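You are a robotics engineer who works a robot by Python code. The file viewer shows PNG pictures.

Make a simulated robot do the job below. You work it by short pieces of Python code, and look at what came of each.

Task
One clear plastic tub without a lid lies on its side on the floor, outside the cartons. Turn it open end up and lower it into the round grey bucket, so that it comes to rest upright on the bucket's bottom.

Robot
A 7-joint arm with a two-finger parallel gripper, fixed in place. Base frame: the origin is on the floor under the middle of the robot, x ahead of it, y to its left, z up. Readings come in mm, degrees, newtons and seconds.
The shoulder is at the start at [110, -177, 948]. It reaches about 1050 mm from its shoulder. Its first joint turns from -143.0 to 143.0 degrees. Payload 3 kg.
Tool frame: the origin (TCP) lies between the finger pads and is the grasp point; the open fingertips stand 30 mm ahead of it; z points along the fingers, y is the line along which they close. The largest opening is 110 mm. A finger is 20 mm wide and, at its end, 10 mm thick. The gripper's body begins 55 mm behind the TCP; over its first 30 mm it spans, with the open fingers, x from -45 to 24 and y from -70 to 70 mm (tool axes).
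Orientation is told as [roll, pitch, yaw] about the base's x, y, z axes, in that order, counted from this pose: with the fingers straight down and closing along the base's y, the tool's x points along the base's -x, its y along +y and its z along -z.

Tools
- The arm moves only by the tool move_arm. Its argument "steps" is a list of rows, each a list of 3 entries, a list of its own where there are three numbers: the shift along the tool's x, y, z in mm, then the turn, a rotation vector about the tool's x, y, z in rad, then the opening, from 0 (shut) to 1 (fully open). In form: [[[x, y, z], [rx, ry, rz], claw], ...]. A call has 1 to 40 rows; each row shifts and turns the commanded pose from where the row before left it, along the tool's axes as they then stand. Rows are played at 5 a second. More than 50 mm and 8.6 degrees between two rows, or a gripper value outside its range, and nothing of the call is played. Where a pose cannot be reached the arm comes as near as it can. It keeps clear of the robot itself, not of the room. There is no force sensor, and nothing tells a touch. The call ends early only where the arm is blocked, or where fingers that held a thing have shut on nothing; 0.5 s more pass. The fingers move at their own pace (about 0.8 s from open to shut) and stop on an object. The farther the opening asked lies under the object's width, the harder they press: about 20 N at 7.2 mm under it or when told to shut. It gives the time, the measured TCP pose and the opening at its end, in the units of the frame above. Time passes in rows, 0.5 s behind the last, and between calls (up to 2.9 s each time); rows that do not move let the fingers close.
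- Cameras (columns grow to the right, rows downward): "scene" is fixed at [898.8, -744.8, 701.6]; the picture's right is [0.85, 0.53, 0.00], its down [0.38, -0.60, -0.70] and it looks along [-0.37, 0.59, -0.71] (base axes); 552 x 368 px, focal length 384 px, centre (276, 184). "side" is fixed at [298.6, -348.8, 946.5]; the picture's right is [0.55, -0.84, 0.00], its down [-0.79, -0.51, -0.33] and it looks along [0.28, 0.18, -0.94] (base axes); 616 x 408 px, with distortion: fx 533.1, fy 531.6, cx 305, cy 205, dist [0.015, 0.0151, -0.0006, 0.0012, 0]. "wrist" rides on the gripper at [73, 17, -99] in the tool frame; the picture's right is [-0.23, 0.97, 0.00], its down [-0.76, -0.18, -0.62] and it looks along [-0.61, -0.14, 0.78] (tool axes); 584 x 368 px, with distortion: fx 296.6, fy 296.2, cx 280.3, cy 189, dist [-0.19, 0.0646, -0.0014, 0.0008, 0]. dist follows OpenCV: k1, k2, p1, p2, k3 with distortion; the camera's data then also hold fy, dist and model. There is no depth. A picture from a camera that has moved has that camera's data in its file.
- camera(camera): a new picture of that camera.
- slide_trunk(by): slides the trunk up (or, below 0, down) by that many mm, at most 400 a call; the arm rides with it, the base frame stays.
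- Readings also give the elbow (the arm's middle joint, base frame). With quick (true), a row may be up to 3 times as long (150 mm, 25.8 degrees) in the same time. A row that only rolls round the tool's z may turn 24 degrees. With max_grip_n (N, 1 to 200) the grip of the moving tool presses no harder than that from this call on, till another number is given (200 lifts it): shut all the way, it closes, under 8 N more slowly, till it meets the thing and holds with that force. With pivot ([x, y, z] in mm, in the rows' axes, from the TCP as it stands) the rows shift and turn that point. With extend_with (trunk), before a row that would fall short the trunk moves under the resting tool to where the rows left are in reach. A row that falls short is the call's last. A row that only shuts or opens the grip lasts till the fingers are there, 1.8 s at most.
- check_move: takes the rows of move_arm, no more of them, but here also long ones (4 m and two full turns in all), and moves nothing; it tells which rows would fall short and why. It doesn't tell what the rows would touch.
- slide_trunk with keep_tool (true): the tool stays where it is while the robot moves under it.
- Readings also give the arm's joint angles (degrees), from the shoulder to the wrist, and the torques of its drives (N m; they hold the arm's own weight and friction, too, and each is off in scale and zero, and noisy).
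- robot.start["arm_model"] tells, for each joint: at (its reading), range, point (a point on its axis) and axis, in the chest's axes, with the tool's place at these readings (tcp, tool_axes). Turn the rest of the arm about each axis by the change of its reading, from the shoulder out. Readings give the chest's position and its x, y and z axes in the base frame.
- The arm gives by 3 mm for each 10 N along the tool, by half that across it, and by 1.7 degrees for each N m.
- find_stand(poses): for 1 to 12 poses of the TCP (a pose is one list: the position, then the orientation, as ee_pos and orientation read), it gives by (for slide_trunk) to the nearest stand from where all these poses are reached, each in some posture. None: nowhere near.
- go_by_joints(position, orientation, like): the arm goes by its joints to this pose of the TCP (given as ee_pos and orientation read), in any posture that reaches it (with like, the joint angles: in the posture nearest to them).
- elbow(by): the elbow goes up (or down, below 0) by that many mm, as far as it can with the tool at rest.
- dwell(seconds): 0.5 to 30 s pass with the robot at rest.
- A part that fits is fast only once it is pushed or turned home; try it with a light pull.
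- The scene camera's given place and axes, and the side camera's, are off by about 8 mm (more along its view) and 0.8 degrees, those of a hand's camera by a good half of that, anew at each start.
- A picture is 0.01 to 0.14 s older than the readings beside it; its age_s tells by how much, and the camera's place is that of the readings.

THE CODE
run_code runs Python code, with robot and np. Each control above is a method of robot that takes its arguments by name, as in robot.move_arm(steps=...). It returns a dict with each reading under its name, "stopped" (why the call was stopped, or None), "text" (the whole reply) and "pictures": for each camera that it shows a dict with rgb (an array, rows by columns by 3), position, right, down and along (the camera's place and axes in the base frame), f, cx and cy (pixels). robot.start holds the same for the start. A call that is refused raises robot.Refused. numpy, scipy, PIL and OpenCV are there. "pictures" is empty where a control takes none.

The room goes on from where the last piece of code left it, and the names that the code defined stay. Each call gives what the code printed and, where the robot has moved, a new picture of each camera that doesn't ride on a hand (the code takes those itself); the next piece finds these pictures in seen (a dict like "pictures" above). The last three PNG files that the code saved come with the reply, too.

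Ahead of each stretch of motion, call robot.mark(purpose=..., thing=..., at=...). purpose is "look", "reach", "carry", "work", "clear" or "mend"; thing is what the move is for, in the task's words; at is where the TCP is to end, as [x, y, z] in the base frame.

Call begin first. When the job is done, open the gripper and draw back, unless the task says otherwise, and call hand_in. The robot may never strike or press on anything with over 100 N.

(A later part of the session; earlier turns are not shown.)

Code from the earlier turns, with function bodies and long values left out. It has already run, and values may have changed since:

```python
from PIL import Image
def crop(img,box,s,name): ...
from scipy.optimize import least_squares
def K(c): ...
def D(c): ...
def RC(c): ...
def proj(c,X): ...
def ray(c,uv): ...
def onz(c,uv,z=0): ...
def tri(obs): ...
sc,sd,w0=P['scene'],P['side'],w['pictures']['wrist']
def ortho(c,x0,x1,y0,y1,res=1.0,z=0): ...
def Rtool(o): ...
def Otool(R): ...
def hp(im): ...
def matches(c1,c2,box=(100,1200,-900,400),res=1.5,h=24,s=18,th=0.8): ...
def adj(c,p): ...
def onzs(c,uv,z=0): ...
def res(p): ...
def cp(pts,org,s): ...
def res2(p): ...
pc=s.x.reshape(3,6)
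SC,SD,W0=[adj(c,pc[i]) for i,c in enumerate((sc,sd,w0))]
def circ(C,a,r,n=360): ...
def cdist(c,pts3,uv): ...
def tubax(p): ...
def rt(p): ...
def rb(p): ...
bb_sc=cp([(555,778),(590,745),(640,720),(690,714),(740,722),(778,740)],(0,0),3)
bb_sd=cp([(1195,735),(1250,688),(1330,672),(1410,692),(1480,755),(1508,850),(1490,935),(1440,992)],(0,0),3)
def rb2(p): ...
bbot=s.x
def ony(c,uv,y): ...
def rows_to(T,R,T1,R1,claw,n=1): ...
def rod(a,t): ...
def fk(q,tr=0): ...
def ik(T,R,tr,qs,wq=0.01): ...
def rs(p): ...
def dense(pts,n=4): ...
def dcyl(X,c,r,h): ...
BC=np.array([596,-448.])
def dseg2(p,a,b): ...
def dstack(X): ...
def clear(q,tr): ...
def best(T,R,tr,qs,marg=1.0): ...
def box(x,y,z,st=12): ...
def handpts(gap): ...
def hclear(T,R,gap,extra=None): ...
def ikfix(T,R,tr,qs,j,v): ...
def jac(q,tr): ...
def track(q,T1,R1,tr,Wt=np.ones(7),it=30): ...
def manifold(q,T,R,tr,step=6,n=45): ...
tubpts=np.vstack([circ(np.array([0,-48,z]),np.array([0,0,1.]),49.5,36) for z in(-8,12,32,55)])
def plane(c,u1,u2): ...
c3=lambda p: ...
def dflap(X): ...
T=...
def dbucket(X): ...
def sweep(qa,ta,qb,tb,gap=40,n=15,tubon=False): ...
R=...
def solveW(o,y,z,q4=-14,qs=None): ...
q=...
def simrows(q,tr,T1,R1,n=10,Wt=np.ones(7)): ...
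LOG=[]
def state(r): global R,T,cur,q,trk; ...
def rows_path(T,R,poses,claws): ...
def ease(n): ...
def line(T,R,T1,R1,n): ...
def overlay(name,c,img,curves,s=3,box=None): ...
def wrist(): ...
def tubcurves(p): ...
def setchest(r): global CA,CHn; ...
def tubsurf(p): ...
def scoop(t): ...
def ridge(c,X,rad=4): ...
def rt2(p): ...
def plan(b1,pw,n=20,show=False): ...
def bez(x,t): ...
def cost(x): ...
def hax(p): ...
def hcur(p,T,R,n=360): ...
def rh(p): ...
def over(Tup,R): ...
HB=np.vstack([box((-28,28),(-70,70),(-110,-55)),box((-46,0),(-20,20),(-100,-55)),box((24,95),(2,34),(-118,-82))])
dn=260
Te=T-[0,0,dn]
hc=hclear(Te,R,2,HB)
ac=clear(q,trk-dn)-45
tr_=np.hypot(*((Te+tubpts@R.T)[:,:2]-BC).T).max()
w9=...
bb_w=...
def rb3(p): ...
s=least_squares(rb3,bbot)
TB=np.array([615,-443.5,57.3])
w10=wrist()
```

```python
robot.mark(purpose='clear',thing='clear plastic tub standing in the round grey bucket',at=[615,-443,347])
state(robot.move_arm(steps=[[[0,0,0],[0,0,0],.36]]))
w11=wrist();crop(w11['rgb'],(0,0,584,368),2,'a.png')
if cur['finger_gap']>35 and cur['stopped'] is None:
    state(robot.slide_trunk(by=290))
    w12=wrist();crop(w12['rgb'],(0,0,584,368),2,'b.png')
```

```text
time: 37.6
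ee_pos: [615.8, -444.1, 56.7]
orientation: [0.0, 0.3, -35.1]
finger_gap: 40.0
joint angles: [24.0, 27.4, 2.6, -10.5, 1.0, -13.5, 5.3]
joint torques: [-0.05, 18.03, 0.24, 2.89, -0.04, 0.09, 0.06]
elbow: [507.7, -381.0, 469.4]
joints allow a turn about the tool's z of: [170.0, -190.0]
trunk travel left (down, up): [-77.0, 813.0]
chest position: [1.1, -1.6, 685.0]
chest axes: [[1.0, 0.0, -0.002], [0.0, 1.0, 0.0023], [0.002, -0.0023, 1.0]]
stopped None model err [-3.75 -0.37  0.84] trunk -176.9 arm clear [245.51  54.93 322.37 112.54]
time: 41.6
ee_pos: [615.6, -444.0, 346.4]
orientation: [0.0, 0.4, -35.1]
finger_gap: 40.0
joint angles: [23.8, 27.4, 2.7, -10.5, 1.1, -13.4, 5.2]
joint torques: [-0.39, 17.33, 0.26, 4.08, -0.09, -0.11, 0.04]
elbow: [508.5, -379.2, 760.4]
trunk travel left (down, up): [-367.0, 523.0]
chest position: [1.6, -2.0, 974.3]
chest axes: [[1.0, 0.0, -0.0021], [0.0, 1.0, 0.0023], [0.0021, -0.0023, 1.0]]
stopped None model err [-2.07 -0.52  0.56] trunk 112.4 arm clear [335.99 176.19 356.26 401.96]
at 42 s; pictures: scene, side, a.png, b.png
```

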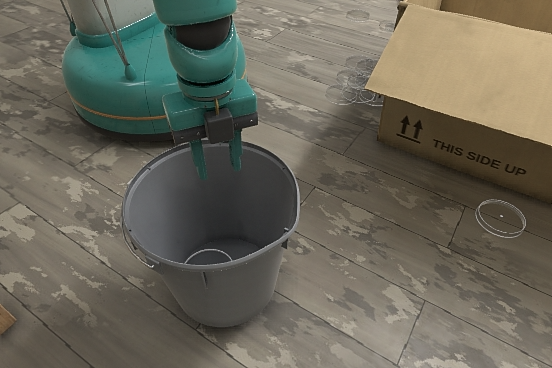

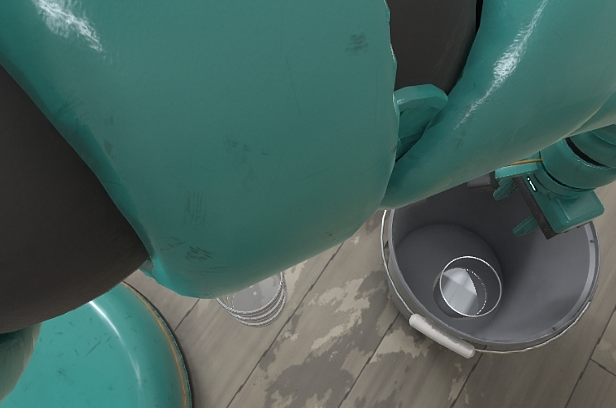

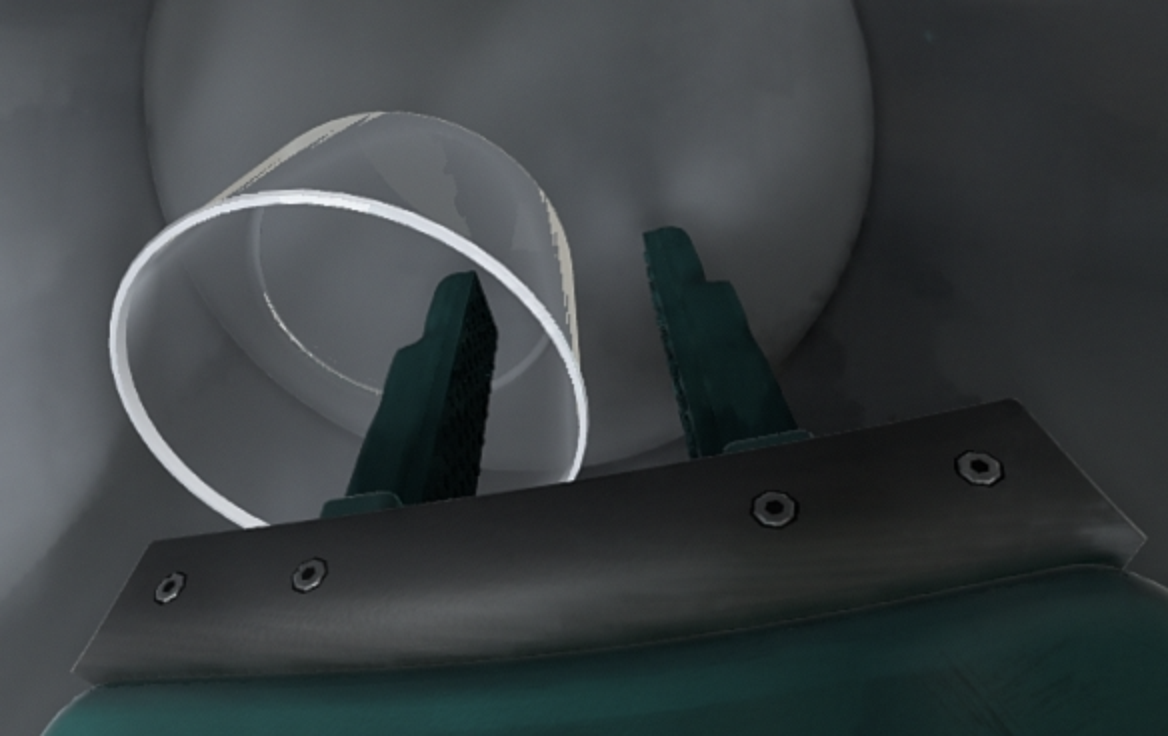

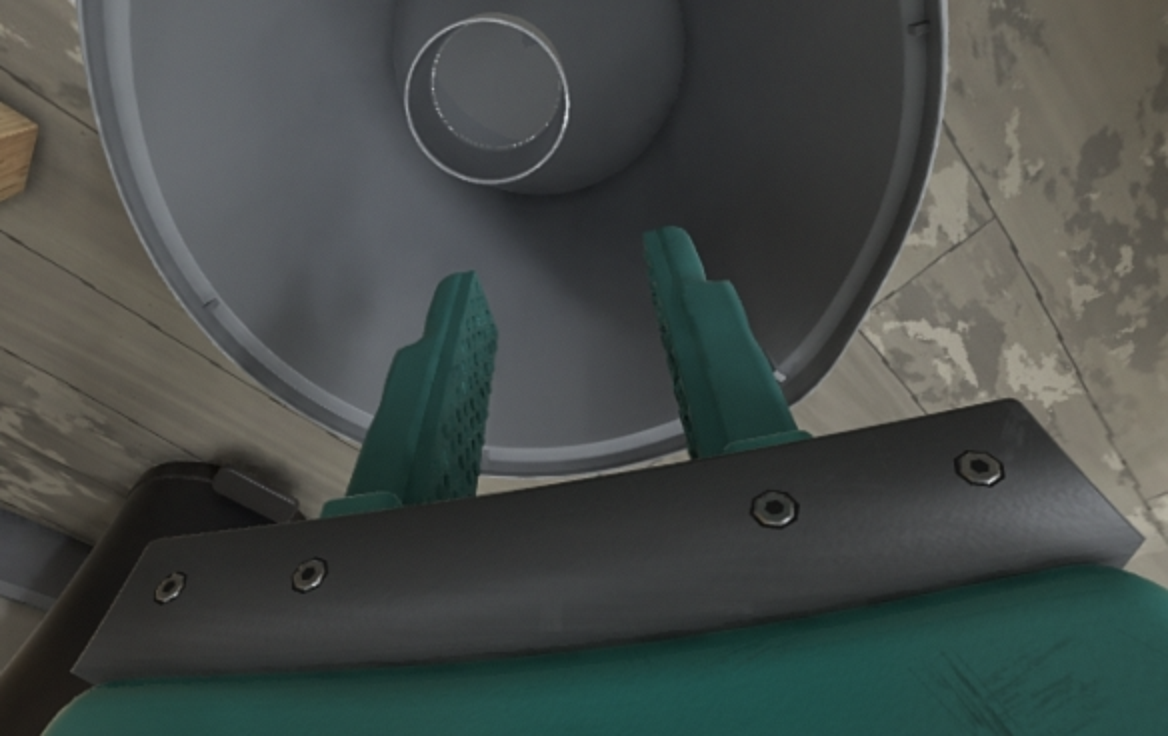

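```python
C0=np.array([587,-482,69.])
s2=adj(seen['side'],pc[1]);s1=adj(seen['scene'],pc[0])
obs=[]
for c in(s2,w12,w11):
    u,_=ridge(c,circ(C0,np.array([0,0,1.]),49.3,60),rad=5 if c is not w11 else 9);obs.append((c,u));print(len(u))
def rf(p): return np.concatenate([cdist(c,circ(p[:3],np.array([p[3],p[4],1.]),p[5]),u) for c,u in obs])
s=least_squares(rf,[*C0,0,0,49.3],loss='soft_l1');print(s.x,np.degrees(s.x[3:5]),np.median(abs(s.fun)),np.hypot(*(s.x[:2]-BC)))
d=np.abs(seen['scene']['rgb'].astype(int)-sc['rgb']).clip(0,85)*3
Image.fromarray(np.hstack([seen['scene']['rgb'],d.astype('u1')])).resize((1656,552)).save('a.png')
```

```text
53
60
23
[ 586.57 -482.62   65.09    0.      0.     50.06] [0.21 0.11] 0.43044942626721094 35.88226527697327
at 42 s; pictures: a.png
```

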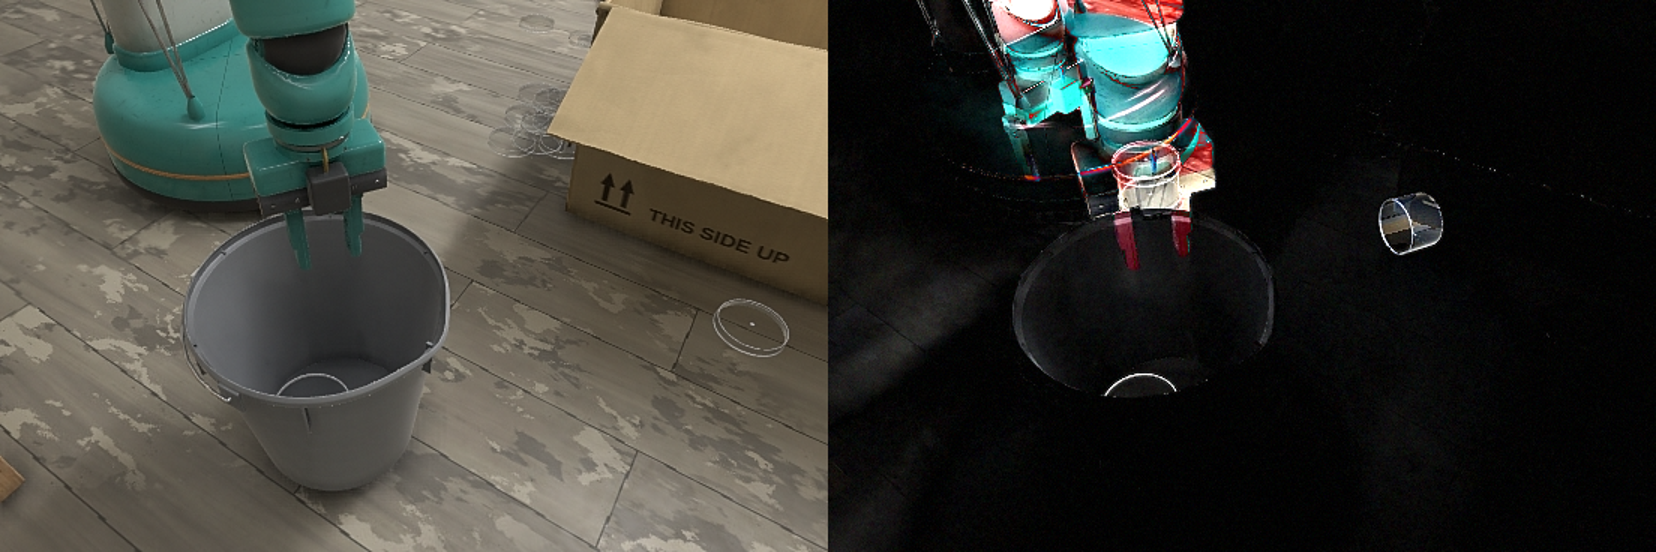

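Request:
hand_in()

```text
Handed in.
```

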